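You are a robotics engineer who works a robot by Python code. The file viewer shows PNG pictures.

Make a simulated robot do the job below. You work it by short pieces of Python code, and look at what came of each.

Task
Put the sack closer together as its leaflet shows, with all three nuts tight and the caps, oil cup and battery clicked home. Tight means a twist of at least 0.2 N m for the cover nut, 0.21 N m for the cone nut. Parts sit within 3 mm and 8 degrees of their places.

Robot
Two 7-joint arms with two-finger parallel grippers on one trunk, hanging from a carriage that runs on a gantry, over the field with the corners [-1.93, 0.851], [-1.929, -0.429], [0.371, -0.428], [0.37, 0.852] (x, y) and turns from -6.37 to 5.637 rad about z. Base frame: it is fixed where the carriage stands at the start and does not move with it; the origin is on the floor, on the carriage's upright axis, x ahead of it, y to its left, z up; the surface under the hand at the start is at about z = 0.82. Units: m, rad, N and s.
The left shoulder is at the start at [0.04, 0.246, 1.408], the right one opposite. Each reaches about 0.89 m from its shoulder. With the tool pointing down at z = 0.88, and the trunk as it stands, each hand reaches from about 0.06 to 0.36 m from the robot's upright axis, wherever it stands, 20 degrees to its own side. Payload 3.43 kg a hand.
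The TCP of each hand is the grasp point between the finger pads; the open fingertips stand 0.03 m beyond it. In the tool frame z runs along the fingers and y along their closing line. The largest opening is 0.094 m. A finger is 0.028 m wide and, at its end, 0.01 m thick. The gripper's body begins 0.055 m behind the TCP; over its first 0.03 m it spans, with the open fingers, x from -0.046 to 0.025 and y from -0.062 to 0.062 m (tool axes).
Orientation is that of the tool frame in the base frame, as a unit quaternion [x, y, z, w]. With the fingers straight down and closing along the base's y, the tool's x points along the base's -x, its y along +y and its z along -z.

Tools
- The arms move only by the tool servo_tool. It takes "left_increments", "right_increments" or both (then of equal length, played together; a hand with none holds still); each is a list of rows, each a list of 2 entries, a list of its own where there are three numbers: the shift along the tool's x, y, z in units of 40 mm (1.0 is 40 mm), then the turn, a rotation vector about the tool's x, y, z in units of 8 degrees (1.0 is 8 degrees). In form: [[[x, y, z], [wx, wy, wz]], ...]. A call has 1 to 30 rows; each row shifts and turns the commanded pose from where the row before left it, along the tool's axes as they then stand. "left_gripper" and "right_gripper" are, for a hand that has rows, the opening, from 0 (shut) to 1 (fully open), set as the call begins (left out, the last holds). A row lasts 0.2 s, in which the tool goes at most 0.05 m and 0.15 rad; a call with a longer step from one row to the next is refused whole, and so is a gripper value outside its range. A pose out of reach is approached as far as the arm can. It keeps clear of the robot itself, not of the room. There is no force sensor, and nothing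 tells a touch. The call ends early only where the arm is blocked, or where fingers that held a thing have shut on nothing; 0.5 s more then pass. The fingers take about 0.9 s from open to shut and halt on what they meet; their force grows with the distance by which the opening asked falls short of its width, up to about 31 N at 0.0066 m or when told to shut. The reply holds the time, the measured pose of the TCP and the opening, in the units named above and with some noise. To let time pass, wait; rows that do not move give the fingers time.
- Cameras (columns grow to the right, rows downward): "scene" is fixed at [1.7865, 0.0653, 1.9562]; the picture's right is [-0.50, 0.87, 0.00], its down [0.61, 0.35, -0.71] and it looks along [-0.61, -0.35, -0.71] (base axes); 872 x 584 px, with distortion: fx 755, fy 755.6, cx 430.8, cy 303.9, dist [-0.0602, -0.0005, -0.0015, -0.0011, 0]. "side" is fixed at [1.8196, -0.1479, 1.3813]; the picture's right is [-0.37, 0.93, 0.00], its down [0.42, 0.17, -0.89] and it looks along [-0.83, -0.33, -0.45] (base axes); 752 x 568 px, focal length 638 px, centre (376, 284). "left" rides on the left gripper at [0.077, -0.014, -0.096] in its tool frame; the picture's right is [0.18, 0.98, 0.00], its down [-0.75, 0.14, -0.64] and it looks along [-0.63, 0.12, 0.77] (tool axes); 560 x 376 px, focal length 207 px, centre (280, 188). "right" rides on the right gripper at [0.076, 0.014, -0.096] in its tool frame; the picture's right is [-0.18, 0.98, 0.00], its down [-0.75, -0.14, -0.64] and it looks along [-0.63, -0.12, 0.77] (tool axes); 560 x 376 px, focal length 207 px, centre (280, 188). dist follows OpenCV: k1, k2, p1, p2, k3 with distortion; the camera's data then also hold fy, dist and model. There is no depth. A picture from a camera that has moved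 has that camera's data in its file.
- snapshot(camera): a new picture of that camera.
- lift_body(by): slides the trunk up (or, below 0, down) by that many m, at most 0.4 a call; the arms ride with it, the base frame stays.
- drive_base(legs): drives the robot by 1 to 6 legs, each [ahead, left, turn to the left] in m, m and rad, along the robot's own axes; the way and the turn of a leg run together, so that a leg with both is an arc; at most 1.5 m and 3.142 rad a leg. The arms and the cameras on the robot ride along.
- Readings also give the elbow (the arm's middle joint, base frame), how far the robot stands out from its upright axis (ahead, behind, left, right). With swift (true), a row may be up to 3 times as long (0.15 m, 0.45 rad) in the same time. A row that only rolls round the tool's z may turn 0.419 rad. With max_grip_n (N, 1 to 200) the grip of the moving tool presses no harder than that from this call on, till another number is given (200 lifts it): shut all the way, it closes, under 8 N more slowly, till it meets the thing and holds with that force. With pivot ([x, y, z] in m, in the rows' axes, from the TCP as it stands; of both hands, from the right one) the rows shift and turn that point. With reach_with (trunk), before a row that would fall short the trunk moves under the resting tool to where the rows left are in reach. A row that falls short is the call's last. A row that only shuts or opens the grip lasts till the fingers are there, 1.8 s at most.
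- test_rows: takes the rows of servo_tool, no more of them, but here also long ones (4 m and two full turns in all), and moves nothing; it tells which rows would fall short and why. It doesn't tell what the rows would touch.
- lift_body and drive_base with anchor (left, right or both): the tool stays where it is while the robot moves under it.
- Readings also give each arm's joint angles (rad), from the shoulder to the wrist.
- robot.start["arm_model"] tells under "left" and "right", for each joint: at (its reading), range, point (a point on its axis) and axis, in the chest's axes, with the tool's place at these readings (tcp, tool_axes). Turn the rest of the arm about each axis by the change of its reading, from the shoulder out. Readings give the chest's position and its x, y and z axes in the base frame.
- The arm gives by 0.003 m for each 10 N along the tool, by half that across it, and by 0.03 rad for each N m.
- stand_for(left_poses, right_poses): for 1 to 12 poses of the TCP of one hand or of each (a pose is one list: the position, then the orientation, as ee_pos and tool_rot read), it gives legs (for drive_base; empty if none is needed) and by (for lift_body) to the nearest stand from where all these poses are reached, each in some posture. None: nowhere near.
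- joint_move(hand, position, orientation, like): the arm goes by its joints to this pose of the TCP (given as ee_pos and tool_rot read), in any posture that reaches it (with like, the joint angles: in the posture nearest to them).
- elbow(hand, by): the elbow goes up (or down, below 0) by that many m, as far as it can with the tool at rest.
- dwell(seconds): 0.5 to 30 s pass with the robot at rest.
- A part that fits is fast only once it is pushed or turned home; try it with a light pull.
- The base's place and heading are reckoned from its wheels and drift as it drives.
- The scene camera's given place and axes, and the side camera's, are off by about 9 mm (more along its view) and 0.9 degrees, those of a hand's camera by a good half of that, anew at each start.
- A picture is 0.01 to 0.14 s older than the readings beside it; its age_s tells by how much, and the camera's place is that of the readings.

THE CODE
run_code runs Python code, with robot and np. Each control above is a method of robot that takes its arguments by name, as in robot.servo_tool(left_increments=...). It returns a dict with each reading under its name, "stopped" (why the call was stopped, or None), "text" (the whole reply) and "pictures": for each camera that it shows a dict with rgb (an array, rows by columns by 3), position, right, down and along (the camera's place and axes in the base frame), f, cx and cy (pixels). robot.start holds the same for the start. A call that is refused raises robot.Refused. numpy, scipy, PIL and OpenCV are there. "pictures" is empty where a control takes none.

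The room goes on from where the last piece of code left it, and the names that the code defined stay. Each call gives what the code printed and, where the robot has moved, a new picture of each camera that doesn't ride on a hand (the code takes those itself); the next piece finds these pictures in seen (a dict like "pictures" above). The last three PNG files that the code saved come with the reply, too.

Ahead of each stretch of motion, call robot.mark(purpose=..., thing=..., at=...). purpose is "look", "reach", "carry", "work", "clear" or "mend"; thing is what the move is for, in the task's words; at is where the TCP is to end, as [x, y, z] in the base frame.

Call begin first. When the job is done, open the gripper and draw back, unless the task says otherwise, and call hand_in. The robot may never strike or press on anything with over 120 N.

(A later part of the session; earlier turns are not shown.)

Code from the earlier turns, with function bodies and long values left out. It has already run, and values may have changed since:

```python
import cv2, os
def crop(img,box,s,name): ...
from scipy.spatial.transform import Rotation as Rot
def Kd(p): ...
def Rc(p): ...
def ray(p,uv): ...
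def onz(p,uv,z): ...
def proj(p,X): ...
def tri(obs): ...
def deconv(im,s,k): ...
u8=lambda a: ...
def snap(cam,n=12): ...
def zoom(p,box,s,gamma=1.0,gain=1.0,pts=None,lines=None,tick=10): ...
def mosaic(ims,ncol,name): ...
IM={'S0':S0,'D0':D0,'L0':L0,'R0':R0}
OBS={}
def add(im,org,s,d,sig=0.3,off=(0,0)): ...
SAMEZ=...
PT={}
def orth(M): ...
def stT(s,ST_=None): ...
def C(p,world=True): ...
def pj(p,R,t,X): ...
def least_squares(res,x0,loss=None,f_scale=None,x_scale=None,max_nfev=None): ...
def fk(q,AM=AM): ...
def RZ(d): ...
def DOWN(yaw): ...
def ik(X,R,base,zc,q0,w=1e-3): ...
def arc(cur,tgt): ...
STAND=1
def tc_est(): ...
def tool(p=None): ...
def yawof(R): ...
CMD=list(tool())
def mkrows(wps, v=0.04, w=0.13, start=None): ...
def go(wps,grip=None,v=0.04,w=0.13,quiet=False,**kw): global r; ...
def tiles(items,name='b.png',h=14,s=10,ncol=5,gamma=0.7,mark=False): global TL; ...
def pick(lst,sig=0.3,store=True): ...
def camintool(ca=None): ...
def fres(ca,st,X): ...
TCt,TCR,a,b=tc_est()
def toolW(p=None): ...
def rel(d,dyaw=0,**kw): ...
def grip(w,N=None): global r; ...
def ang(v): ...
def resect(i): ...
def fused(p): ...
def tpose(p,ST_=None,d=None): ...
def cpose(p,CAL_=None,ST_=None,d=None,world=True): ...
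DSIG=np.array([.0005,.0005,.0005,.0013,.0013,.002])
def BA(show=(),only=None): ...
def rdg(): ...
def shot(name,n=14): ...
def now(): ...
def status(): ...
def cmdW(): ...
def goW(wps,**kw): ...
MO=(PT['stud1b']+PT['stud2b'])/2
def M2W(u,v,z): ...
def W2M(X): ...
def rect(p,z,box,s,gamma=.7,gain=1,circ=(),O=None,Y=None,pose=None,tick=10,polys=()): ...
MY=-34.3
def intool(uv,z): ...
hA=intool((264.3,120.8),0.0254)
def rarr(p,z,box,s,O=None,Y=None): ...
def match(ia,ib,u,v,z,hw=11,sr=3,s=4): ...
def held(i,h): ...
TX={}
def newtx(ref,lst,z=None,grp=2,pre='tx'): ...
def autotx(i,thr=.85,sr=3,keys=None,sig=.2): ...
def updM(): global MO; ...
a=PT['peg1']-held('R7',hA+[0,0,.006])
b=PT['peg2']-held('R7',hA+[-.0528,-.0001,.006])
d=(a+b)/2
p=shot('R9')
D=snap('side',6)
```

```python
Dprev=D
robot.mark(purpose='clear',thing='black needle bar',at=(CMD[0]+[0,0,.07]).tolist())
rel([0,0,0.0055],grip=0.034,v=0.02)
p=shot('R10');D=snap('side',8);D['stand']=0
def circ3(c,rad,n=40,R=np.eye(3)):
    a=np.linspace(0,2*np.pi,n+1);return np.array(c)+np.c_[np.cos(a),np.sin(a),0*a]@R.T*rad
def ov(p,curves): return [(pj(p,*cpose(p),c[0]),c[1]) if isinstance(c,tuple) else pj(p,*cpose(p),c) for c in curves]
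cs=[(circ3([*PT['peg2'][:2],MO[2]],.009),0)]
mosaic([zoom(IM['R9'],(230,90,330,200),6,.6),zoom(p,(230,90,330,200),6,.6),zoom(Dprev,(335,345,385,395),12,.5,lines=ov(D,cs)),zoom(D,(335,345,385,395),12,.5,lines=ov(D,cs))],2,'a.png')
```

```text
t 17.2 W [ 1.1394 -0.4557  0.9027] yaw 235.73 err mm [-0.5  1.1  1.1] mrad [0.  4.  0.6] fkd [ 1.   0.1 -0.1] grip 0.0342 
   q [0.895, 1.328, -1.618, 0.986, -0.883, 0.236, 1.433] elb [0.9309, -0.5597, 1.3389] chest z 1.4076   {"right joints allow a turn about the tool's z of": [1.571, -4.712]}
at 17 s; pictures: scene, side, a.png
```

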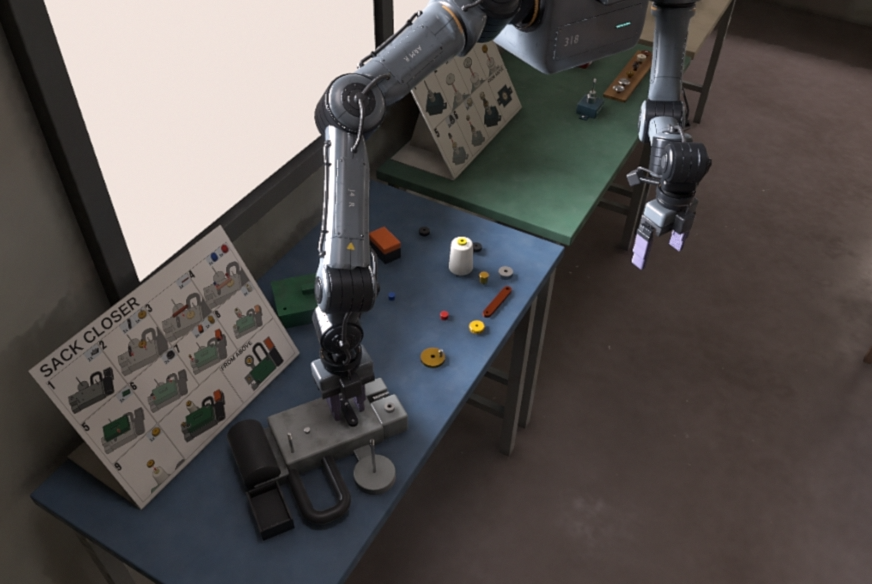

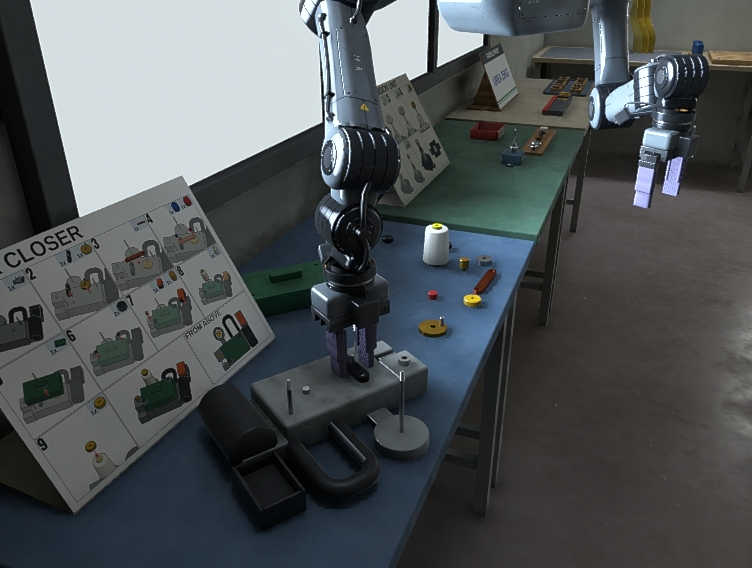

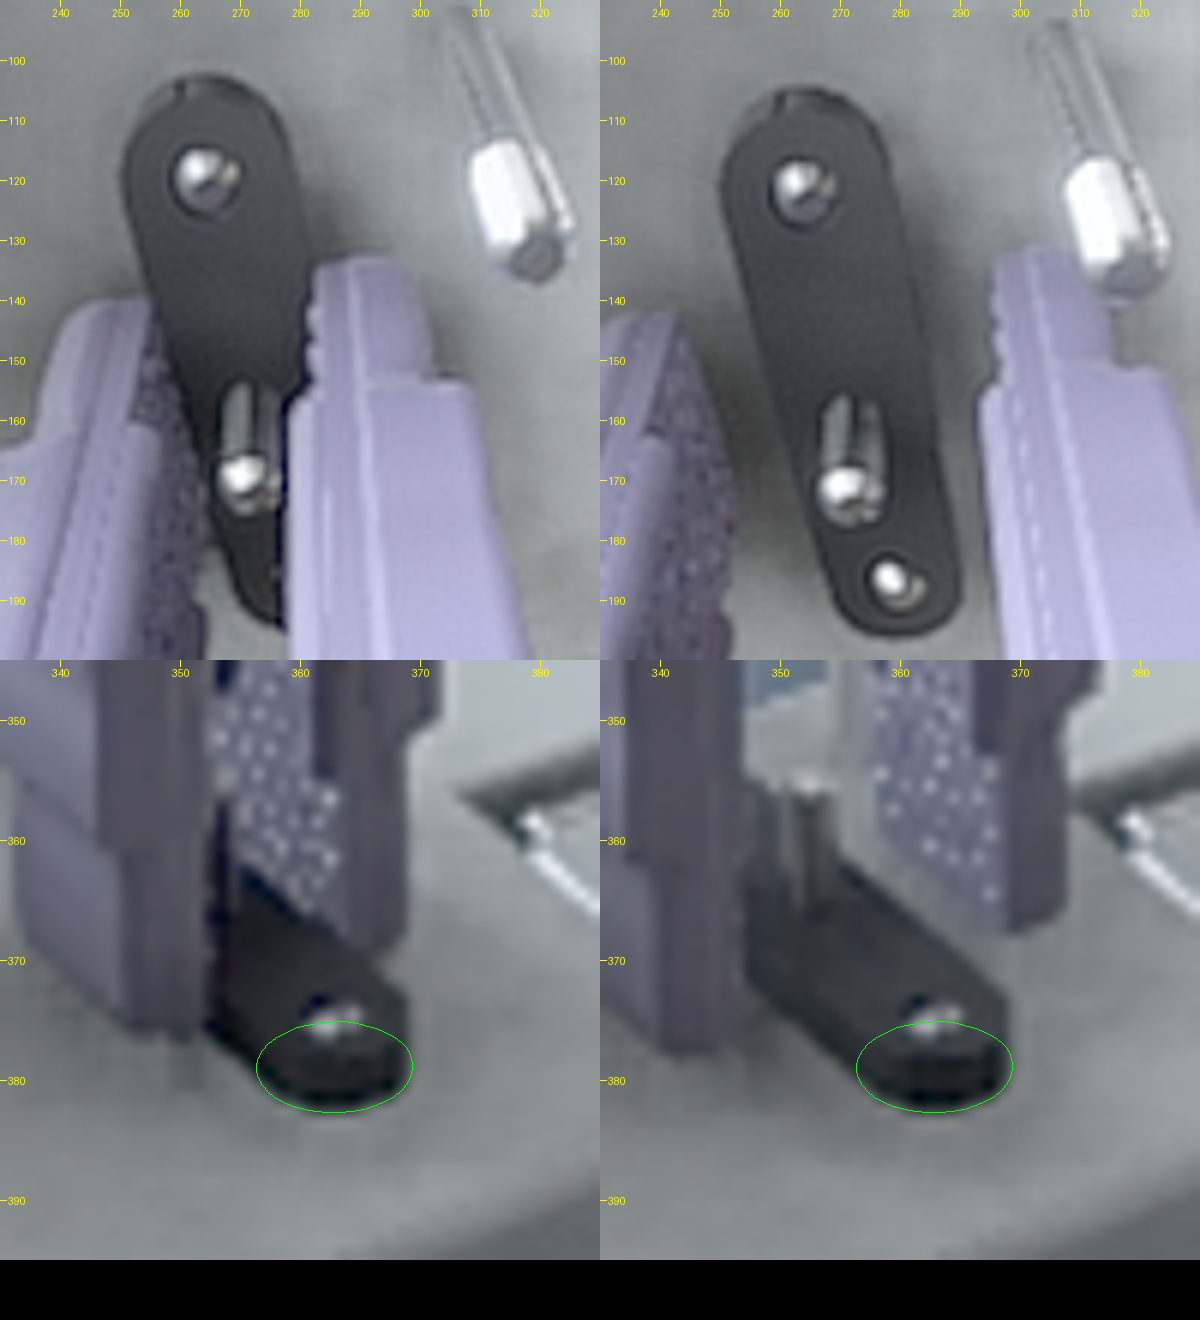

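```python
autotx('R10')
tiles([('R10',k) for k in('peg1','peg2','stud1','stud1b','shaft','stud2b','oilsock')]+[('R10','pinB',(271,172))]+[('R9',k) for k in('stud1','shaft','stud2b','oilsock')],mark=True,ncol=4,h=15,s=11)
```

```text
R10 texture 6 of 6 shift [-0.03  0.6 ] sd [0.08 0.1 ]
at 17 s; pictures: b.png
```

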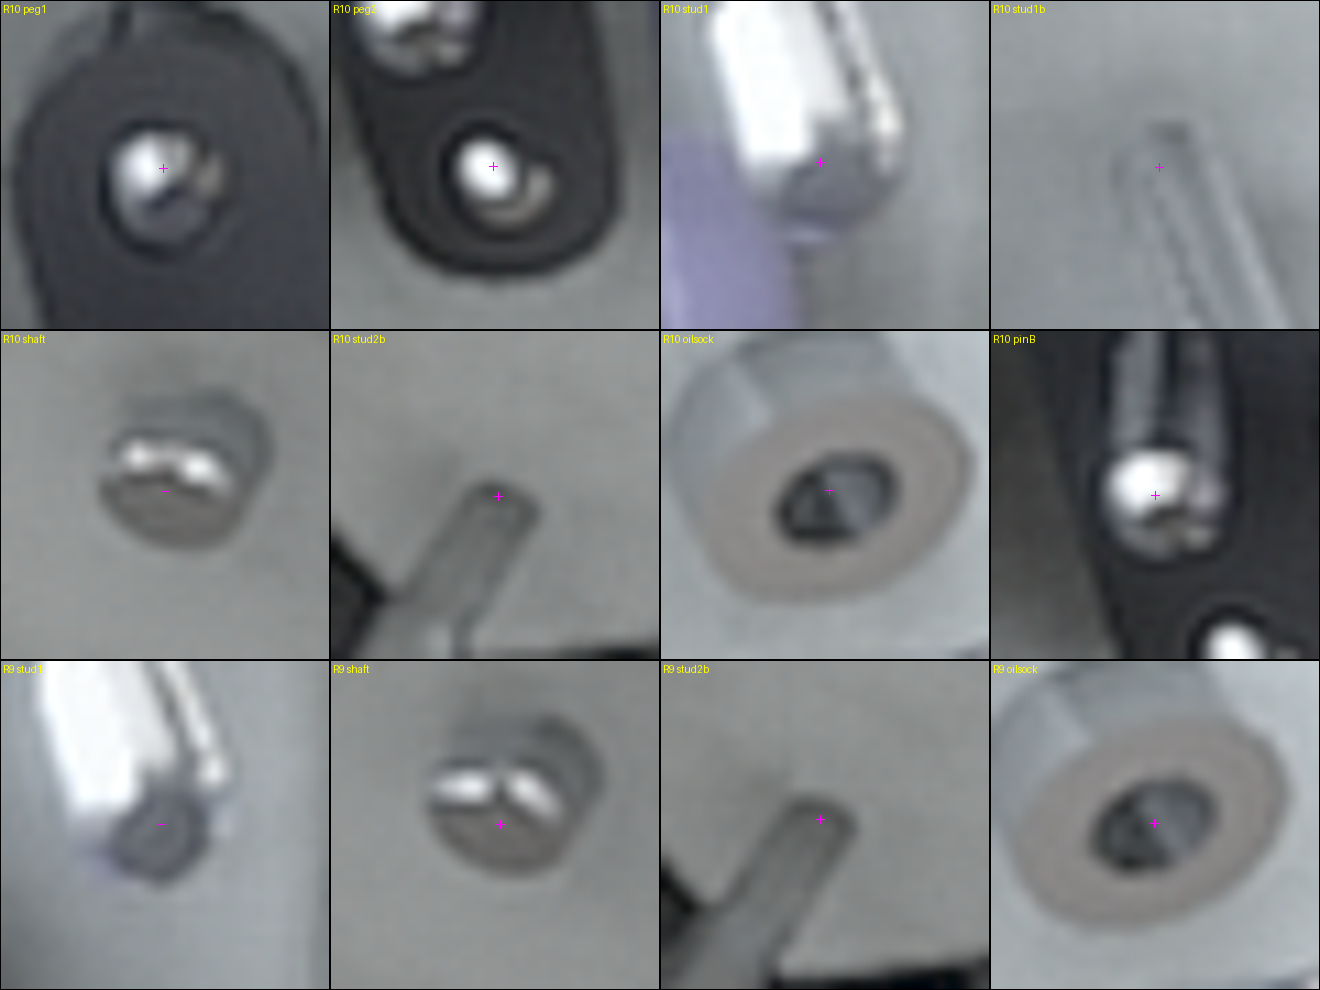

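```python
pick([(168,198,.5),(508,192,.6),(828,186,.5),(167,507,.4),(500,509,.4),(837,500,.2),(157,834,.4),(496,834,.4),(818,824,.4),(1154,825,.2)])
BA(['peg1','peg2','stud1b','tabc','barA'],only=['R6','R7','R8','R9','R10']);updM()
def gap(): return (tpose(IM['R9'])[0][2]-PT['stud1b'][2])*1e3,(tpose(IM['R4'])[0][2]-PT['tabc'][2])*1e3,(tpose(IM['R4'])[0][2]-PT['barA'][2])*1e3,np.linalg.norm(PT['peg1']-PT['peg2']),np.linalg.norm(PT['barA']-PT['barB'])
print(gap())
DS0=DSIG.copy();DSIG=DS0*6;BA(['stud1b','tabc']);print(gap());DSIG=DS0.copy();BA(only=[]);updM()
for i in IM:
    if IM[i]['cam']=='right': tpose(IM[i]);print(i,IM[i]['fkd']*1e3)
print(tc_est()[0],TCt,Rot.from_matrix(tc_est()[1]@TCR.T).as_rotvec())
```

```text
chi2 162.1 dof 319
right [ 3.66  2.65  1.5   6.96  7.32 -7.86] sd [0.3 0.5 0.9 1.9 1.5 1.5] stands {1: [-3.9, 1.1, 0.7]}
R6 rms 0.24 d [0.1 0.2 0.  0.3 0.  0.5] []
R7 rms 0.12 d [ 0.4  0.  -0.2  0.2  0.1 -0.1] []
R8 rms 0.07 d [-0.4  0.1 -0.2  0.1  0.1 -1.1] []
R9 rms 0.13 d [-0.5 -0.3 -0.1 -0.2 -0.1 -0.3] []
R10 rms 0.21 d [-0.  -0.5 -0.4 -0.3  0.1  0.6] []
peg1 [ 1.1245 -0.4774  0.8758] [1.9 1.8 1. ]
peg2 [ 1.1543 -0.4334  0.8758] [1.9 1.9 1. ]
stud1b [ 1.0979 -0.4683  0.8688] [1.8 1.7 1. ]
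tabc [ 0.4583 -0.3089  0.8214] [1.  0.8 1. ]
barA [ 0.9219 -0.5588  0.8274] [1.8 1.4 1. ]
(np.float64(33.68943174468997), np.float64(31.568050538753667), np.float64(25.6373179406163), np.float64(0.05312362053570574), np.float64(0.052808104321549455))
chi2 144.3 dof 319
right [ 3.9   2.57  1.51  6.3   5.73 -8.61] sd [0.5 0.6 1.  3.2 3.1 2.2] stands {1: [-4.9, 1.9, 0.8]}
S0 rms 0.18 d [0.] []
D0 rms 0.19 d [0.] []
L0 rms 0.18 d [0.] []
R0 rms 0.1 d [-0.5  1.   0.8  1.3  1.4  1.5] []
R1 rms 0.31 d [-0.4  0.6 -1.8 -3.   0.9  0.6] []
R2 rms 0.11 d [ 0.4  0.7  0.1 -1.9 -0.1 -0.3] []
R3 rms 0.16 d [ 0.8  0.6  0.2  2.1 -0.6  2.5] []
R4 rms 0.13 d [ 0.8  0.2 -0.3  1.7 -1.9  2. ] []
R6 rms 0.24 d [-0.3 -0.2 -0.9  1.3  1.   0.6] []
R7 rms 0.11 d [ 0.1 -0.3 -1.2  0.4  1.3 -0.2] []
R8 rms 0.06 d [-0.8 -0.1 -1.  -0.9  1.4 -2. ] []
R9 rms 0.12 d [-0.8 -0.5 -1.  -0.6  0.7 -0.5] []
R10 rms 0.19 d [-0.4 -0.8 -1.3 -0.9  1.4  0.7] []
stud1b [ 1.0966 -0.4677  0.868 ] [3.  2.3 1.3]
tabc [ 0.458  -0.3081  0.8214] [2.  1.3 1.4]
(np.float64(33.49045092412683), np.float64(31.41400868265587), np.float64(25.40457040622346), np.float64(0.05308805055929208), np.float64(0.05279010122542425))
chi2 162.1 dof 319
right [ 3.66  2.65  1.5   6.96  7.32 -7.86] sd [0.3 0.5 0.9 1.9 1.5 1.5] stands {1: [-3.9, 1.1, 0.7]}
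R0 [ 1.145  -0.622   0.5085]
R1 [ 0.3372 -0.1077  0.0612]
R2 [-0.1112  0.6867 -0.0939]
R3 [0.1692 0.8073 0.714 ]
R4 [-0.628  -0.2593 -0.8017]
R5 [0.0469 0.0224 0.4494]
R6 [ 0.2694 -1.4373  0.2854]
R7 [ 0.4043 -0.1224 -0.6678]
R8 [-0.4833 -1.2845 -0.0773]
R9 [-0.7054 -0.2637  0.0038]
R10 [ 1.011   0.0956 -0.0634]
[ 0.0776  0.0145 -0.0972] [ 0.0768  0.015  -0.0969] [ 0.0006  0.0003 -0.0006]
at 17 s; pictures: none, as the robot has not moved
```

```python
def testW(wps):
    A,b=stT(STAND);pp,RR=CMD;rows=[]
    for x,R in wps:
        q=A.T@(np.array(x,float)-b);Rq=A.T@(DOWN(R) if np.isscalar(R) else R)
        rows.append([(RR.T@(q-pp)/.04).tolist(),(Rot.from_matrix(RR.T@Rq).as_rotvec()/np.radians(8)).tolist()]);pp,RR=q,Rq
    print(robot.test_rows(right_increments=rows)['text'])
def at(k,z): return np.array([*(PT[k] if isinstance(k,str) else k)[:2],z])
yc=ang(PT['crank']-PT['crankpin']);print(yc)
x=cmdW()[0]
path=[(at(x,.965),235.7),((1.03,-0.43,.965),265),(at('crank',.89),yc)]
testW(path+[(at('crank',.853),yc),((1.03,-0.43,.97),265),(at('shaft',.97),235.7),(at('shaft',.90),235.7)])
robot.mark(purpose='reach',thing='crank disc',at=at('crank',.853).tolist())
rel([0,0,0.062])
goW(path[1:],grip=0.068)
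p=shot('R11');zoom(p,(0,0,560,376),2.5,tick=20).save('a.png')
rect(p,PT['crank'][2],(-30,-30,30,30),16,O=PT['crank'],Y=yc+90,circ=[(0,0,24),(0,0,5.5)],tick=5).save('b.png')
```

```text
303.1797795411918
every row is in reach
t 18.3 W [ 1.1397 -0.4566  0.9656] yaw 235.63 err mm [0.1 0.3 2. ] mrad [ 0.2 -1.  -0.8] fkd [ 0.3 -1.5 -0.2] grip 0.0342 
   q [0.988, 1.461, -1.55, 1.145, -1.031, 0.164, 1.419] elb [0.9288, -0.5911, 1.3737] chest z 1.4077   {"right joints allow a turn about the tool's z of": [1.571, -4.363]}
t 20.9 W [ 0.9139 -0.406   0.8916] yaw 303.12 err mm [-0.8  0.4  1.6] mrad [ 1.7  1.3 -1.1] fkd [ 0.3 -0.4 -0.6] grip 0.0683 
   q [0.778, 1.489, -1.637, 1.864, -0.745, -0.276, 0.766] elb [0.9216, -0.6048, 1.3658] chest z 1.4077   {"right joints allow a turn about the tool's z of": [2.094, -3.665]}
at 21 s; pictures: scene, side, a.png, b.png
```

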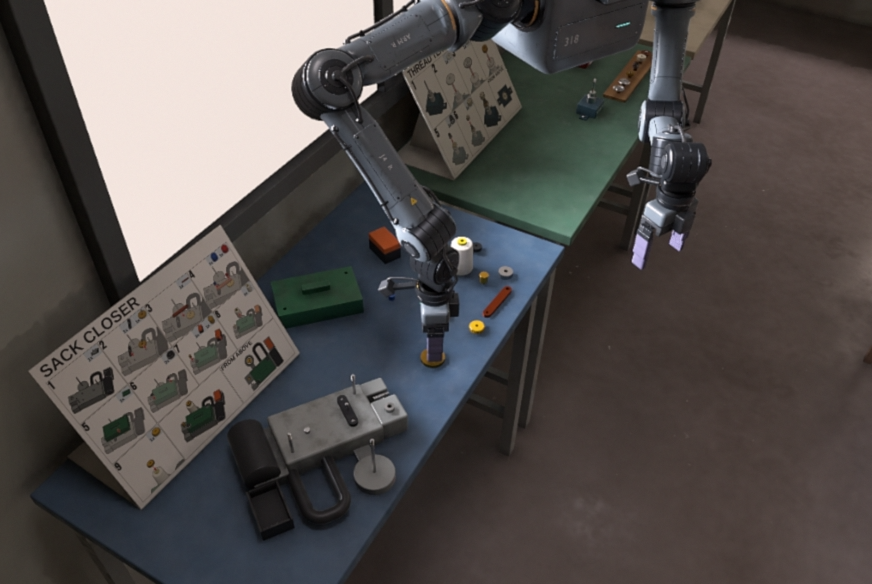

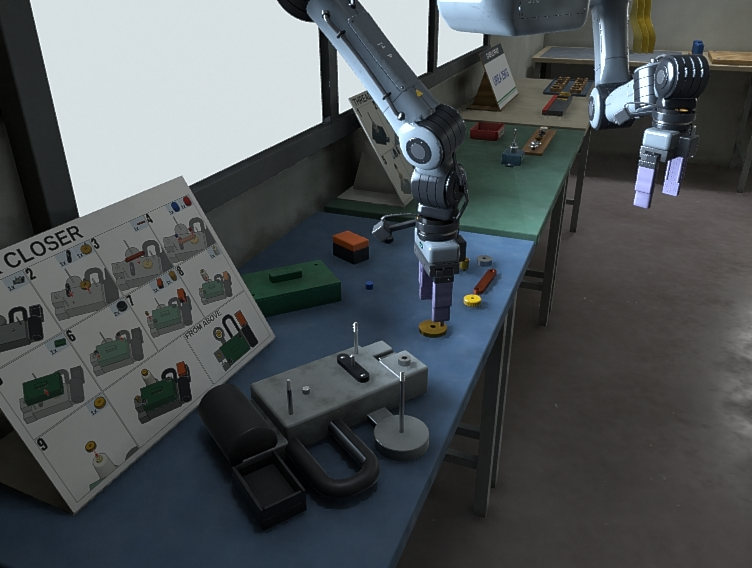

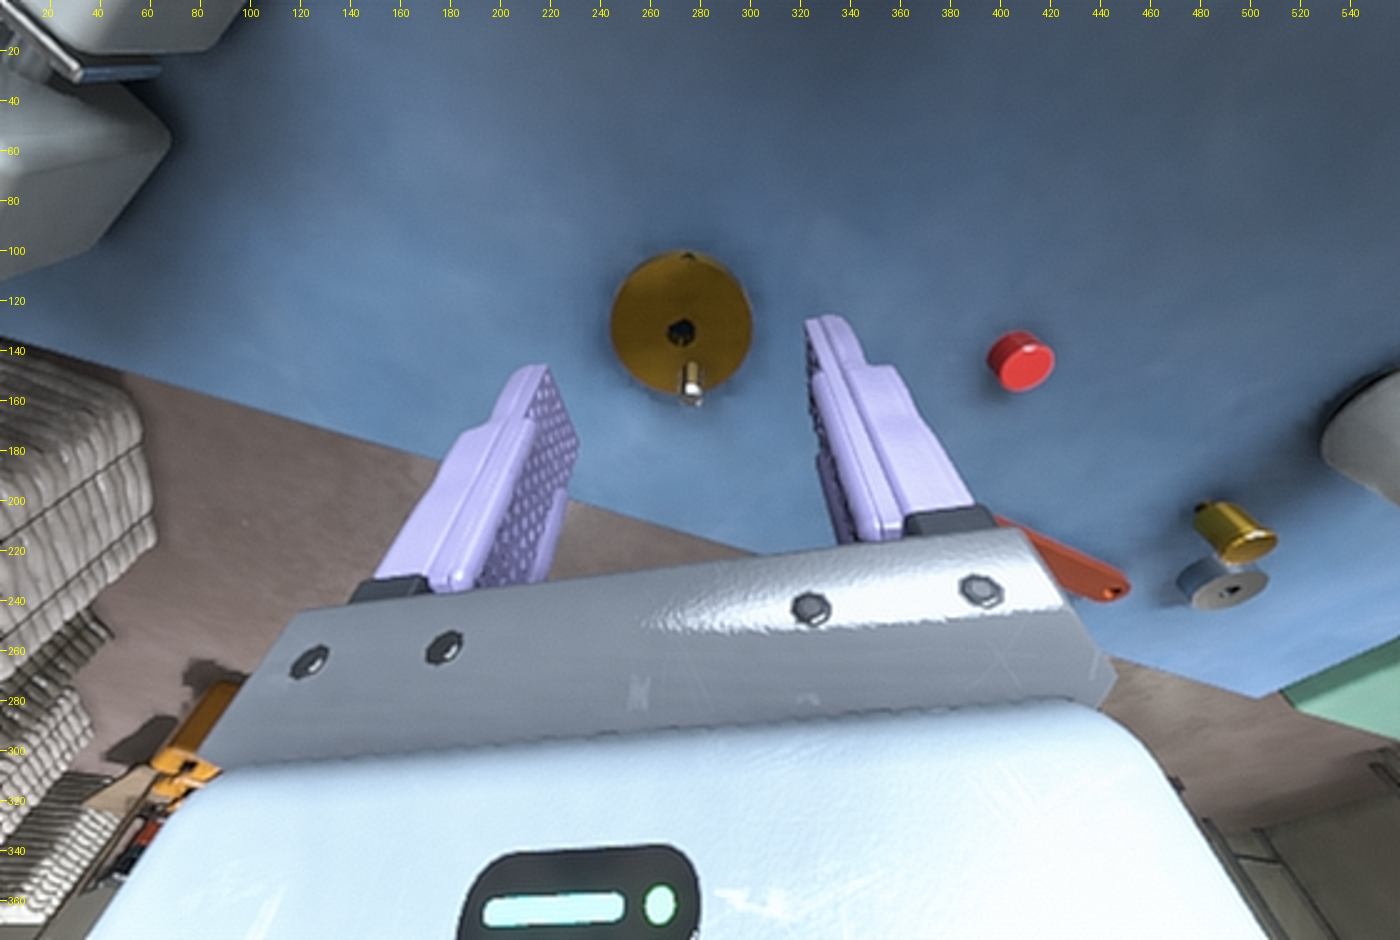

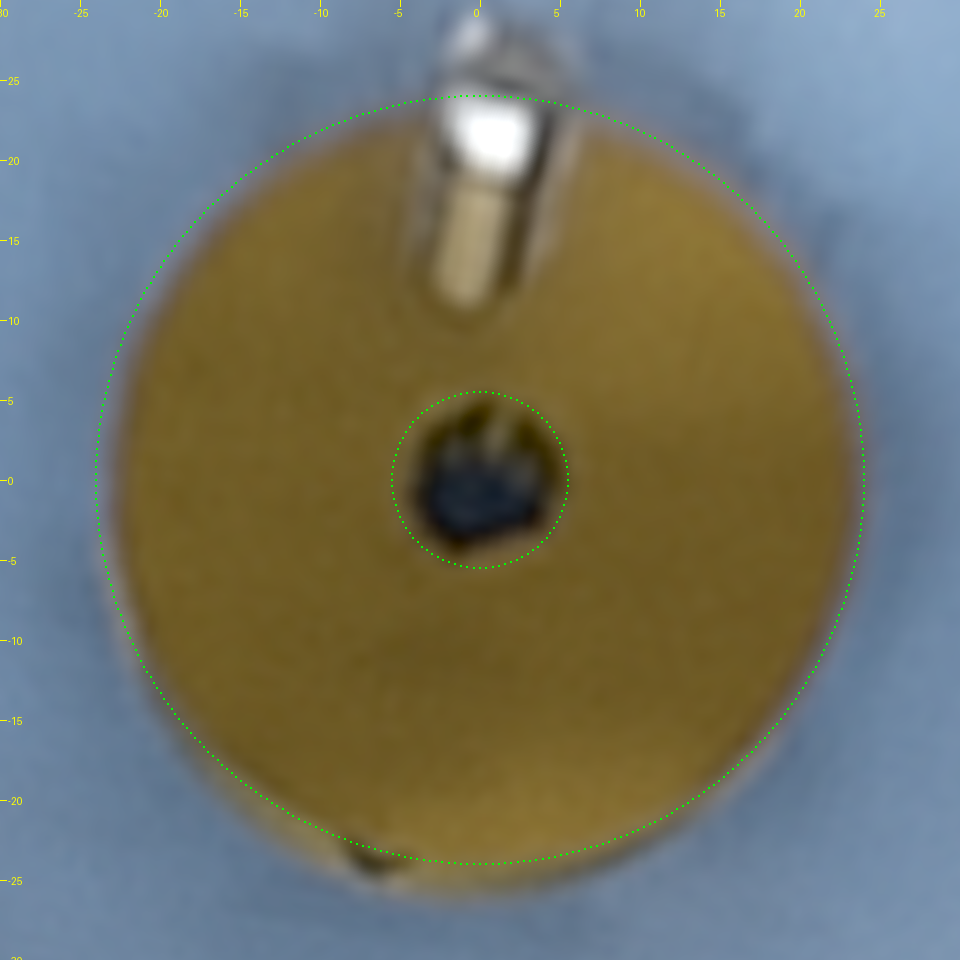

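```python
goW([(at('crank',.8515),yc)],v=0.025)
p=shot('R12')
rect(p,PT['crank'][2],(-30,-30,30,35),14,O=PT['crank'],Y=yc+90,circ=[(0,0,23),(0,0,4.8)],tick=5).save('a.png')
tiles([('R11',k) for k in('crank','crankpin','red','oil','grey','rodB','tabc')]+[('R12',k) for k in('crank','crankpin','red')],mark=True,h=17,s=9)
su,sv,_=W2M(PT['shaft'])
mosaic([rect(IM[i],PT['shaft'][2],(su-10,sv-12,su+10,sv+8),20,circ=[(su,sv,4.5)],tick=2,gamma=1) for i in('R6','R7','R8','R9','R10','D0')],3,'c.png')
```

```text
t 22.0 W [ 0.9146 -0.4056  0.8524] yaw 303.02 err mm [-0.1  0.8  0.9] mrad [ 1.7  1.6 -2.9] fkd [ 0.6 -2.2 -0.6] grip 0.0683 
   q [0.724, 1.403, -1.662, 1.754, -0.663, -0.271, 0.738] elb [0.923, -0.5871, 1.3404] chest z 1.4077   {"right joints allow a turn about the tool's z of": [2.269, -3.665]}
at 22 s; pictures: scene, side, a.png, b.png, c.png
```

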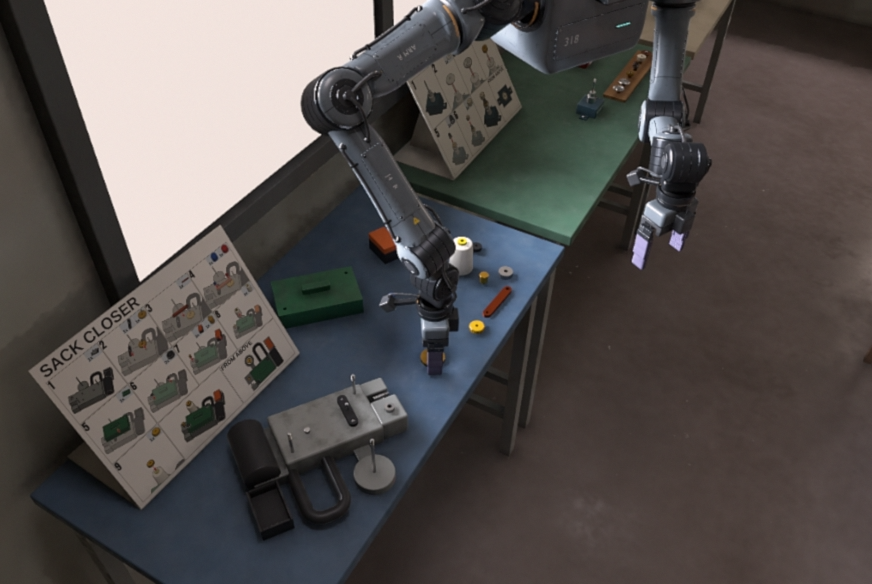

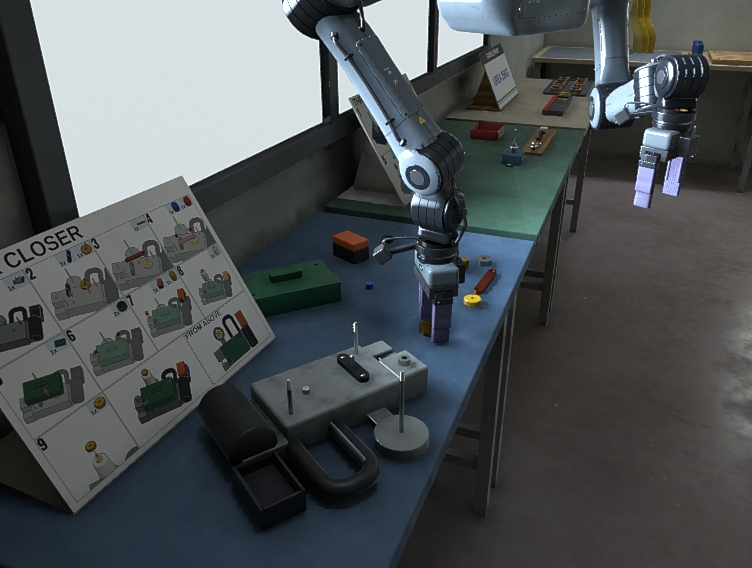

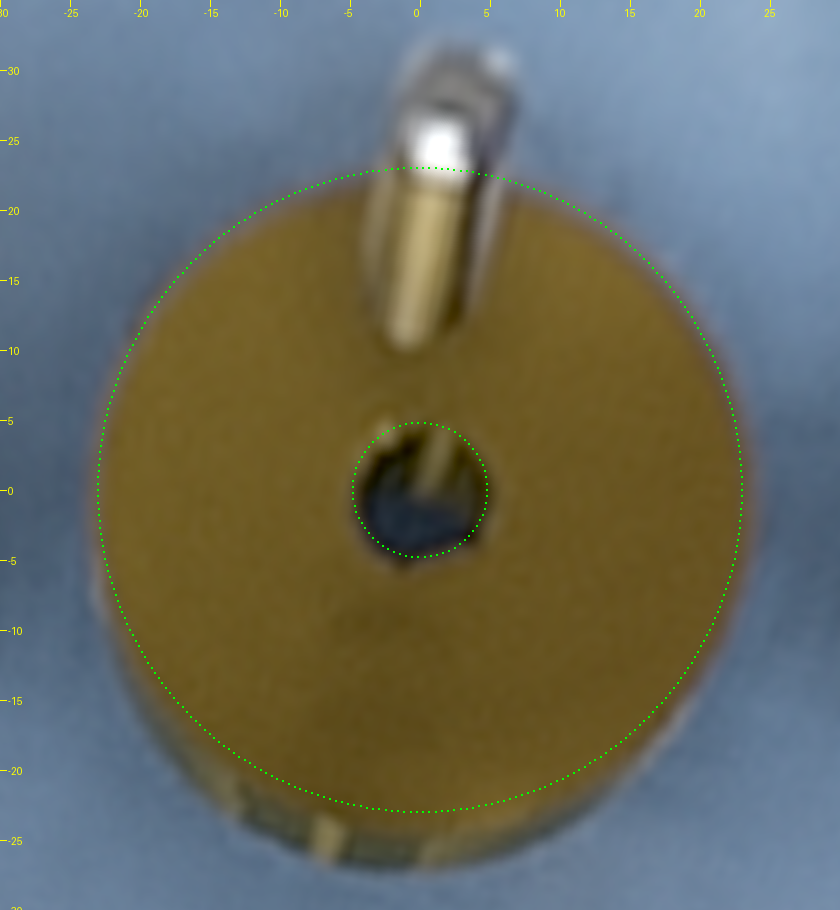

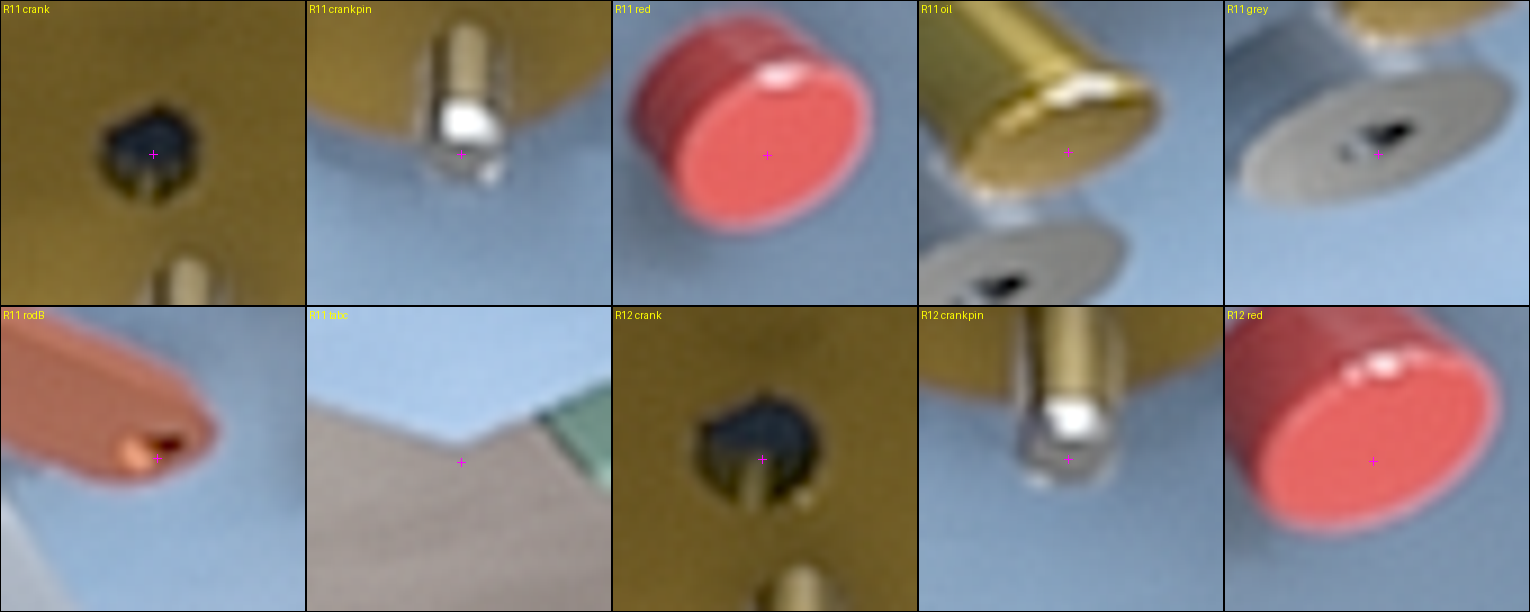

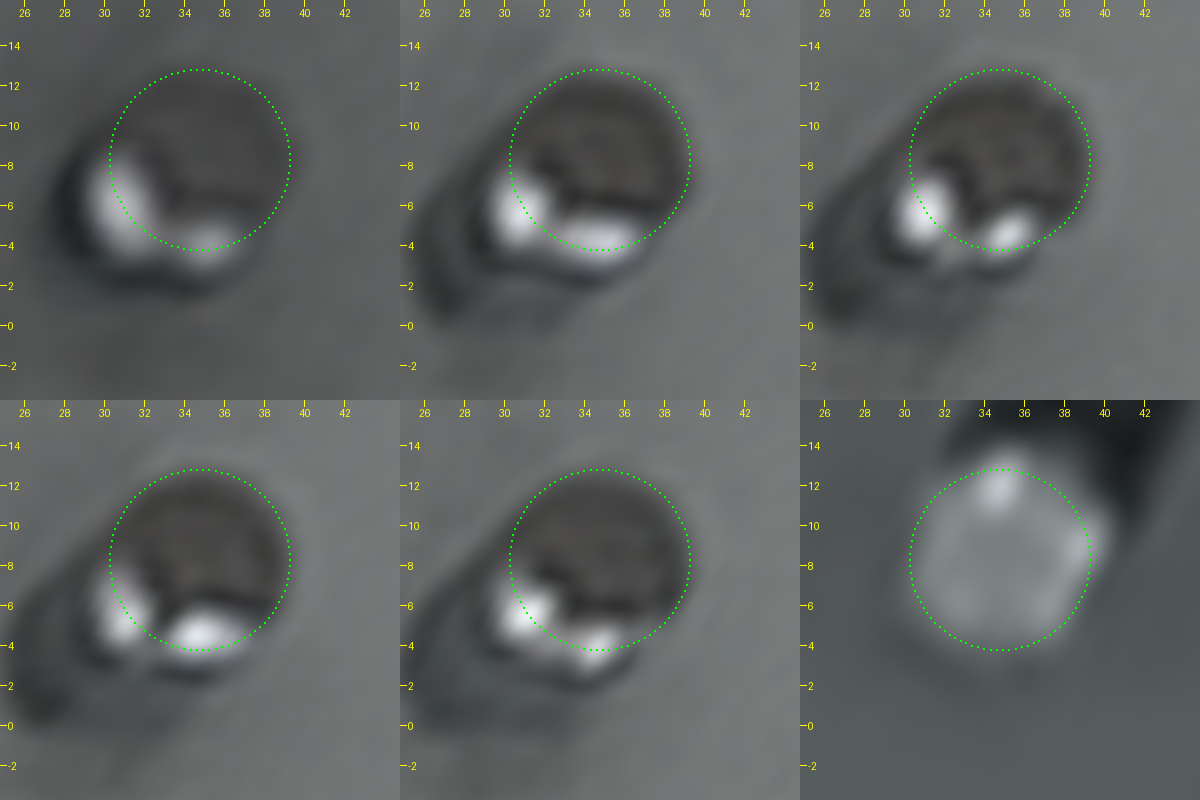

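```python
pick([(149,152,.25),(461,152,.6),(771,145,.3),(1063,143,.5),(1379,137,.3),(151,449,.4),(462,446,.4),(758,451,.2),(1066,455,.5),(1377,441,.3)])
BA(['crank','crankpin','red','rodB','rodS','shaft','stud1b','tabc']);updM();print(gap())
grip(0,20)
p=shot('R13')
def trect(p,z,box,s,**kw):
    # view from above in tool axes: picture right = -tool y ... u=-y_tool, v=-x_tool
    R,t=camintool();T=np.array([[0,-1,0],[-1,0,0],[0,0,-1.]])
    return rect(p,-z,box,s,O=np.zeros(3),Y=0,pose=(T@R,T@t),**kw)
zt=tpose(IM['R12'])[0][2]-PT['crank'][2];zp=tpose(IM['R12'])[0][2]-PT['crankpin'][2];print(zt,zp)
mosaic([trect(p,zt,(-28,-28,28,28),14,circ=[(0,0,23),(0,0,4.8)],tick=5),trect(p,zp,(-10,5,10,25),30,circ=[(0,15,3.5)],tick=2)],2,'a.png')
```

```text
chi2 174.5 dof 339
right [ 3.44  2.6   1.65  6.08  8.43 -6.78] sd [0.2 0.5 0.7 1.6 1.4 1.3] stands {1: [-2.8, 2.0, -0.1]}
S0 rms 0.21 d [0.] [('tray_o1', [0.1, -0.7])]
D0 rms 0.18 d [0.] []
L0 rms 0.21 d [0.] []
R0 rms 0.1 d [-0.1  0.1 -0.   0.1  0.3  0.2] []
R1 rms 0.4 d [-0.3 -0.   0.1 -0.6  0.2  1.1] []
R2 rms 0.16 d [ 0.1 -0.1  0.4 -0.5 -0.4 -0.6] []
R3 rms 0.21 d [0.3 0.3 0.3 0.3 0.  0.6] []
R4 rms 0.13 d [ 0.4 -0.  -0.3 -0.1 -0.1 -0.1] []
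R6 rms 0.24 d [0.1 0.1 0.  0.2 0.  0.7] []
R7 rms 0.12 d [ 0.4  0.1 -0.3  0.2  0.1  0.1] []
R8 rms 0.07 d [-0.4  0.1 -0.2  0.1  0.1 -0.9] []
R9 rms 0.13 d [-0.5 -0.2 -0.1 -0.2 -0.1 -0.1] []
R10 rms 0.21 d [-0.1 -0.5 -0.4 -0.3  0.1  0.8] []
R11 rms 0.18 d [ 0.1 -0.   0.2  0.3  0.9 -1. ] []
R12 rms 0.13 d [-0.2  0.3  0.2 -0.   0.3 -1. ] []
crank [ 0.9161 -0.4058  0.8272] [1.6 1.4 0.8]
crankpin [ 0.9074 -0.3928  0.8432] [1.6 1.3 0.9]
red [ 0.8035 -0.4413  0.831 ] [1.5 1.1 0.9]
rodB [ 0.6638 -0.3608  0.8279] [1.3 0.9 0.9]
rodS [ 0.7507 -0.3674  0.8278] [1.5 1.1 0.9]
shaft [ 1.2126 -0.4913  0.8762] [1.9 2.  0.9]
stud1b [ 1.0992 -0.4678  0.8683] [1.7 1.7 0.9]
tabc [ 0.4591 -0.3087  0.8206] [1.  0.7 0.9]
(np.float64(34.08524596275686), np.float64(32.25397440385302), np.float64(25.9682547323451), np.float64(0.05321417721666025), np.float64(0.05291772115092799))
t 23.5 W [ 0.9156 -0.4052  0.8523] yaw 302.96 err mm [-0.1  0.8  0.8] mrad [ 2.5  1.7 -3.1] fkd [ 0.4 -1.4 -0.4] grip 0.0455 
   q [0.724, 1.403, -1.662, 1.754, -0.661, -0.269, 0.738] elb [0.923, -0.5871, 1.3404] chest z 1.4077   {"right joints allow a turn about the tool's z of": [2.269, -3.665]}
0.02538310399875454 0.009447142749719584
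at 24 s; pictures: scene, side, a.png
```

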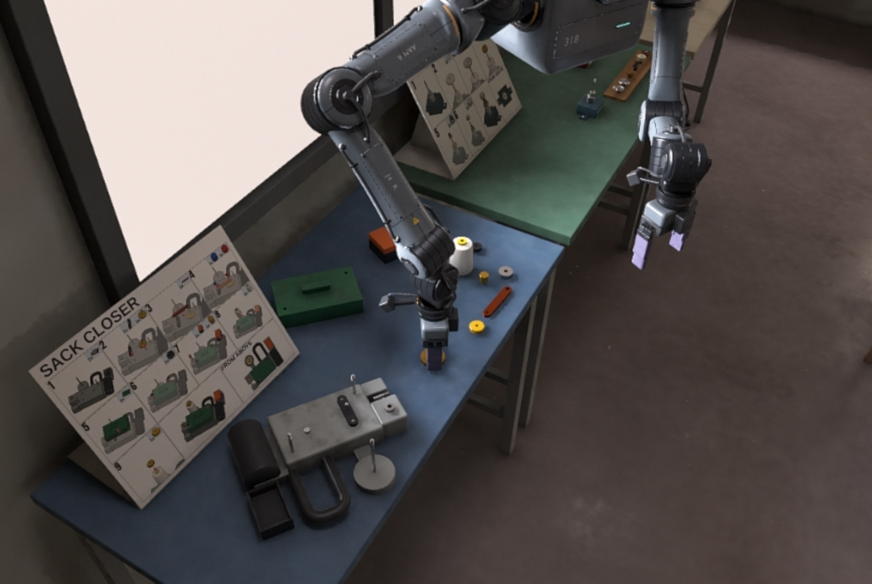

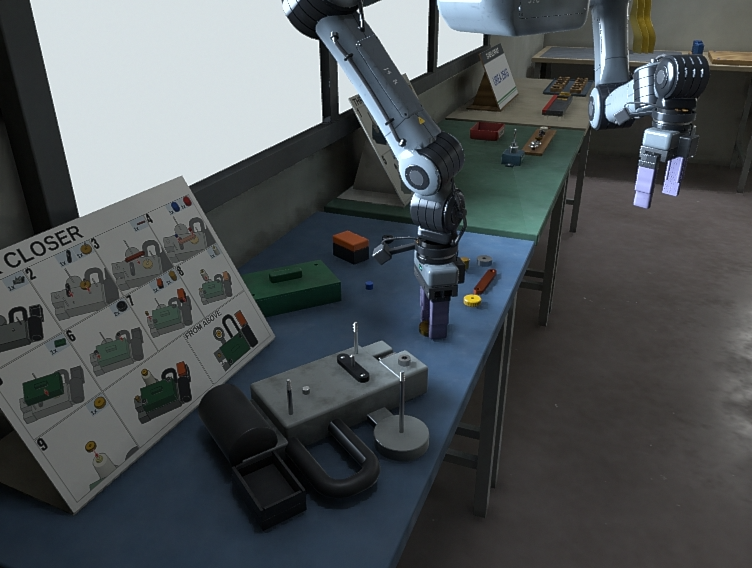

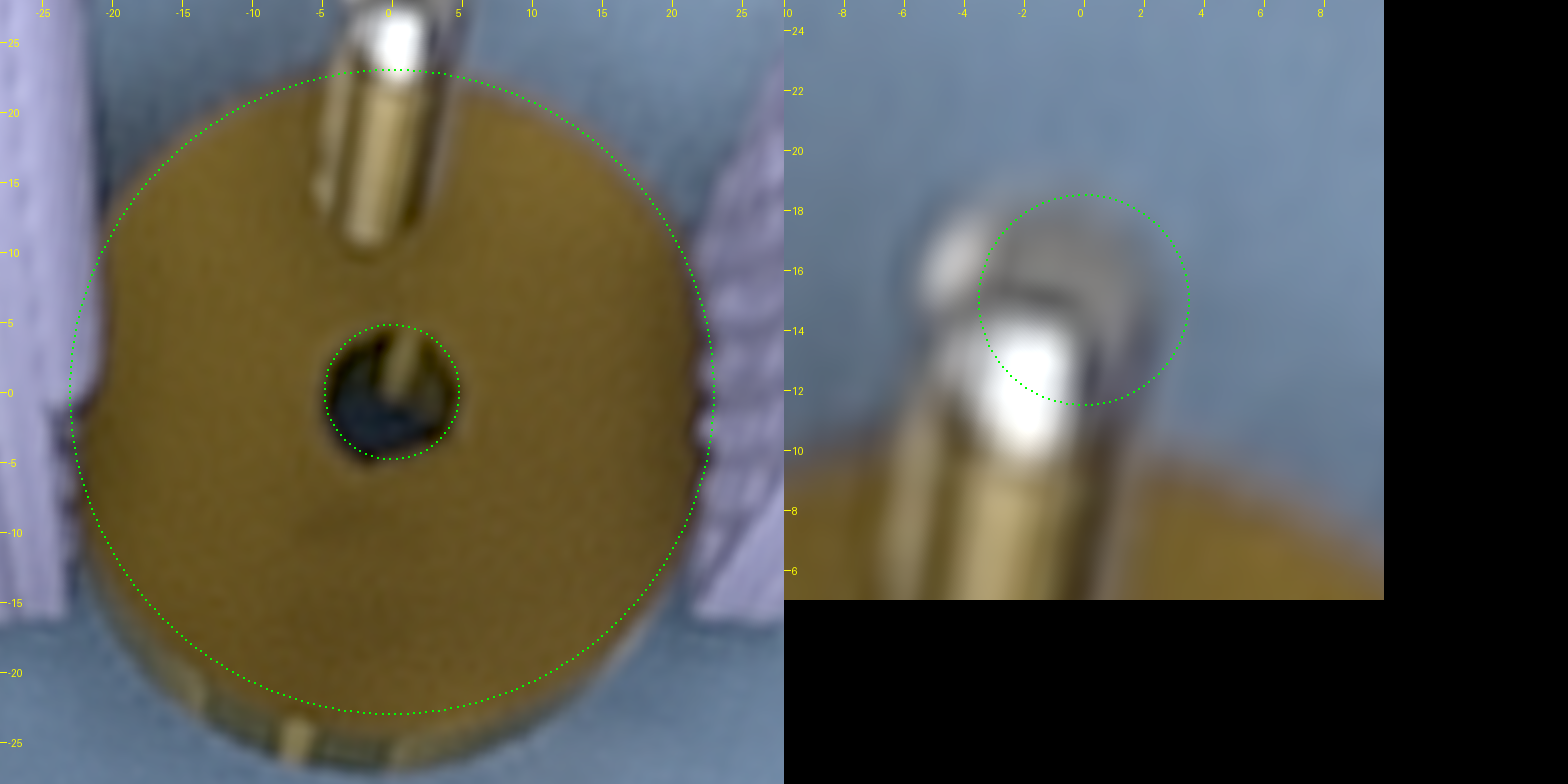

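```python
robot.mark(purpose='carry',thing='crank disc',at=at('shaft',.902).tolist())
x=cmdW()[0]
goW([(at(x,.895),yc),((1.02,-0.43,.972),268),((1.18,-0.485,.972),220),(at('shaft',.945),215.7),(at(PT['shaft']-[0,.0008,0],.912),215.7)])
p=shot('R14');autotx('R14');zoom(p,(0,0,560,376),2.5,tick=20).save('a.png')
trect(p,zt,(-28,-28,28,35),12,circ=[(0,0,23),(0,0,4.8)],tick=5).save('c.png')
PT['pinB']=np.r_[(PT['peg1']+PT['peg2'])[:2]/2,0.892]
tiles([('R14',k) for k in('peg1','peg2','stud1','stud1b','stud2','stud2b','oilsock','pinB')]+[('R10','pinB')],mark=True)
```

```text
t 27.3 W [ 1.2136 -0.4916  0.9127] yaw 215.81 err mm [1.  0.5 0.7] mrad [-2.1 -0.2  1.9] fkd [ 0.4  0.2 -0.1] grip 0.0455 
   q [0.948, 1.005, -2.054, 0.244, -0.775, 0.794, 1.716] elb [0.9195, -0.4731, 1.2753] chest z 1.4077   {"right joints allow a turn about the tool's z of": [1.222, -5.061]}
R14 texture 2 of 2 shift [ 0.48 -0.06] sd [0.02 0.16]
at 27 s; pictures: scene, side, a.png, c.png, b.png
```

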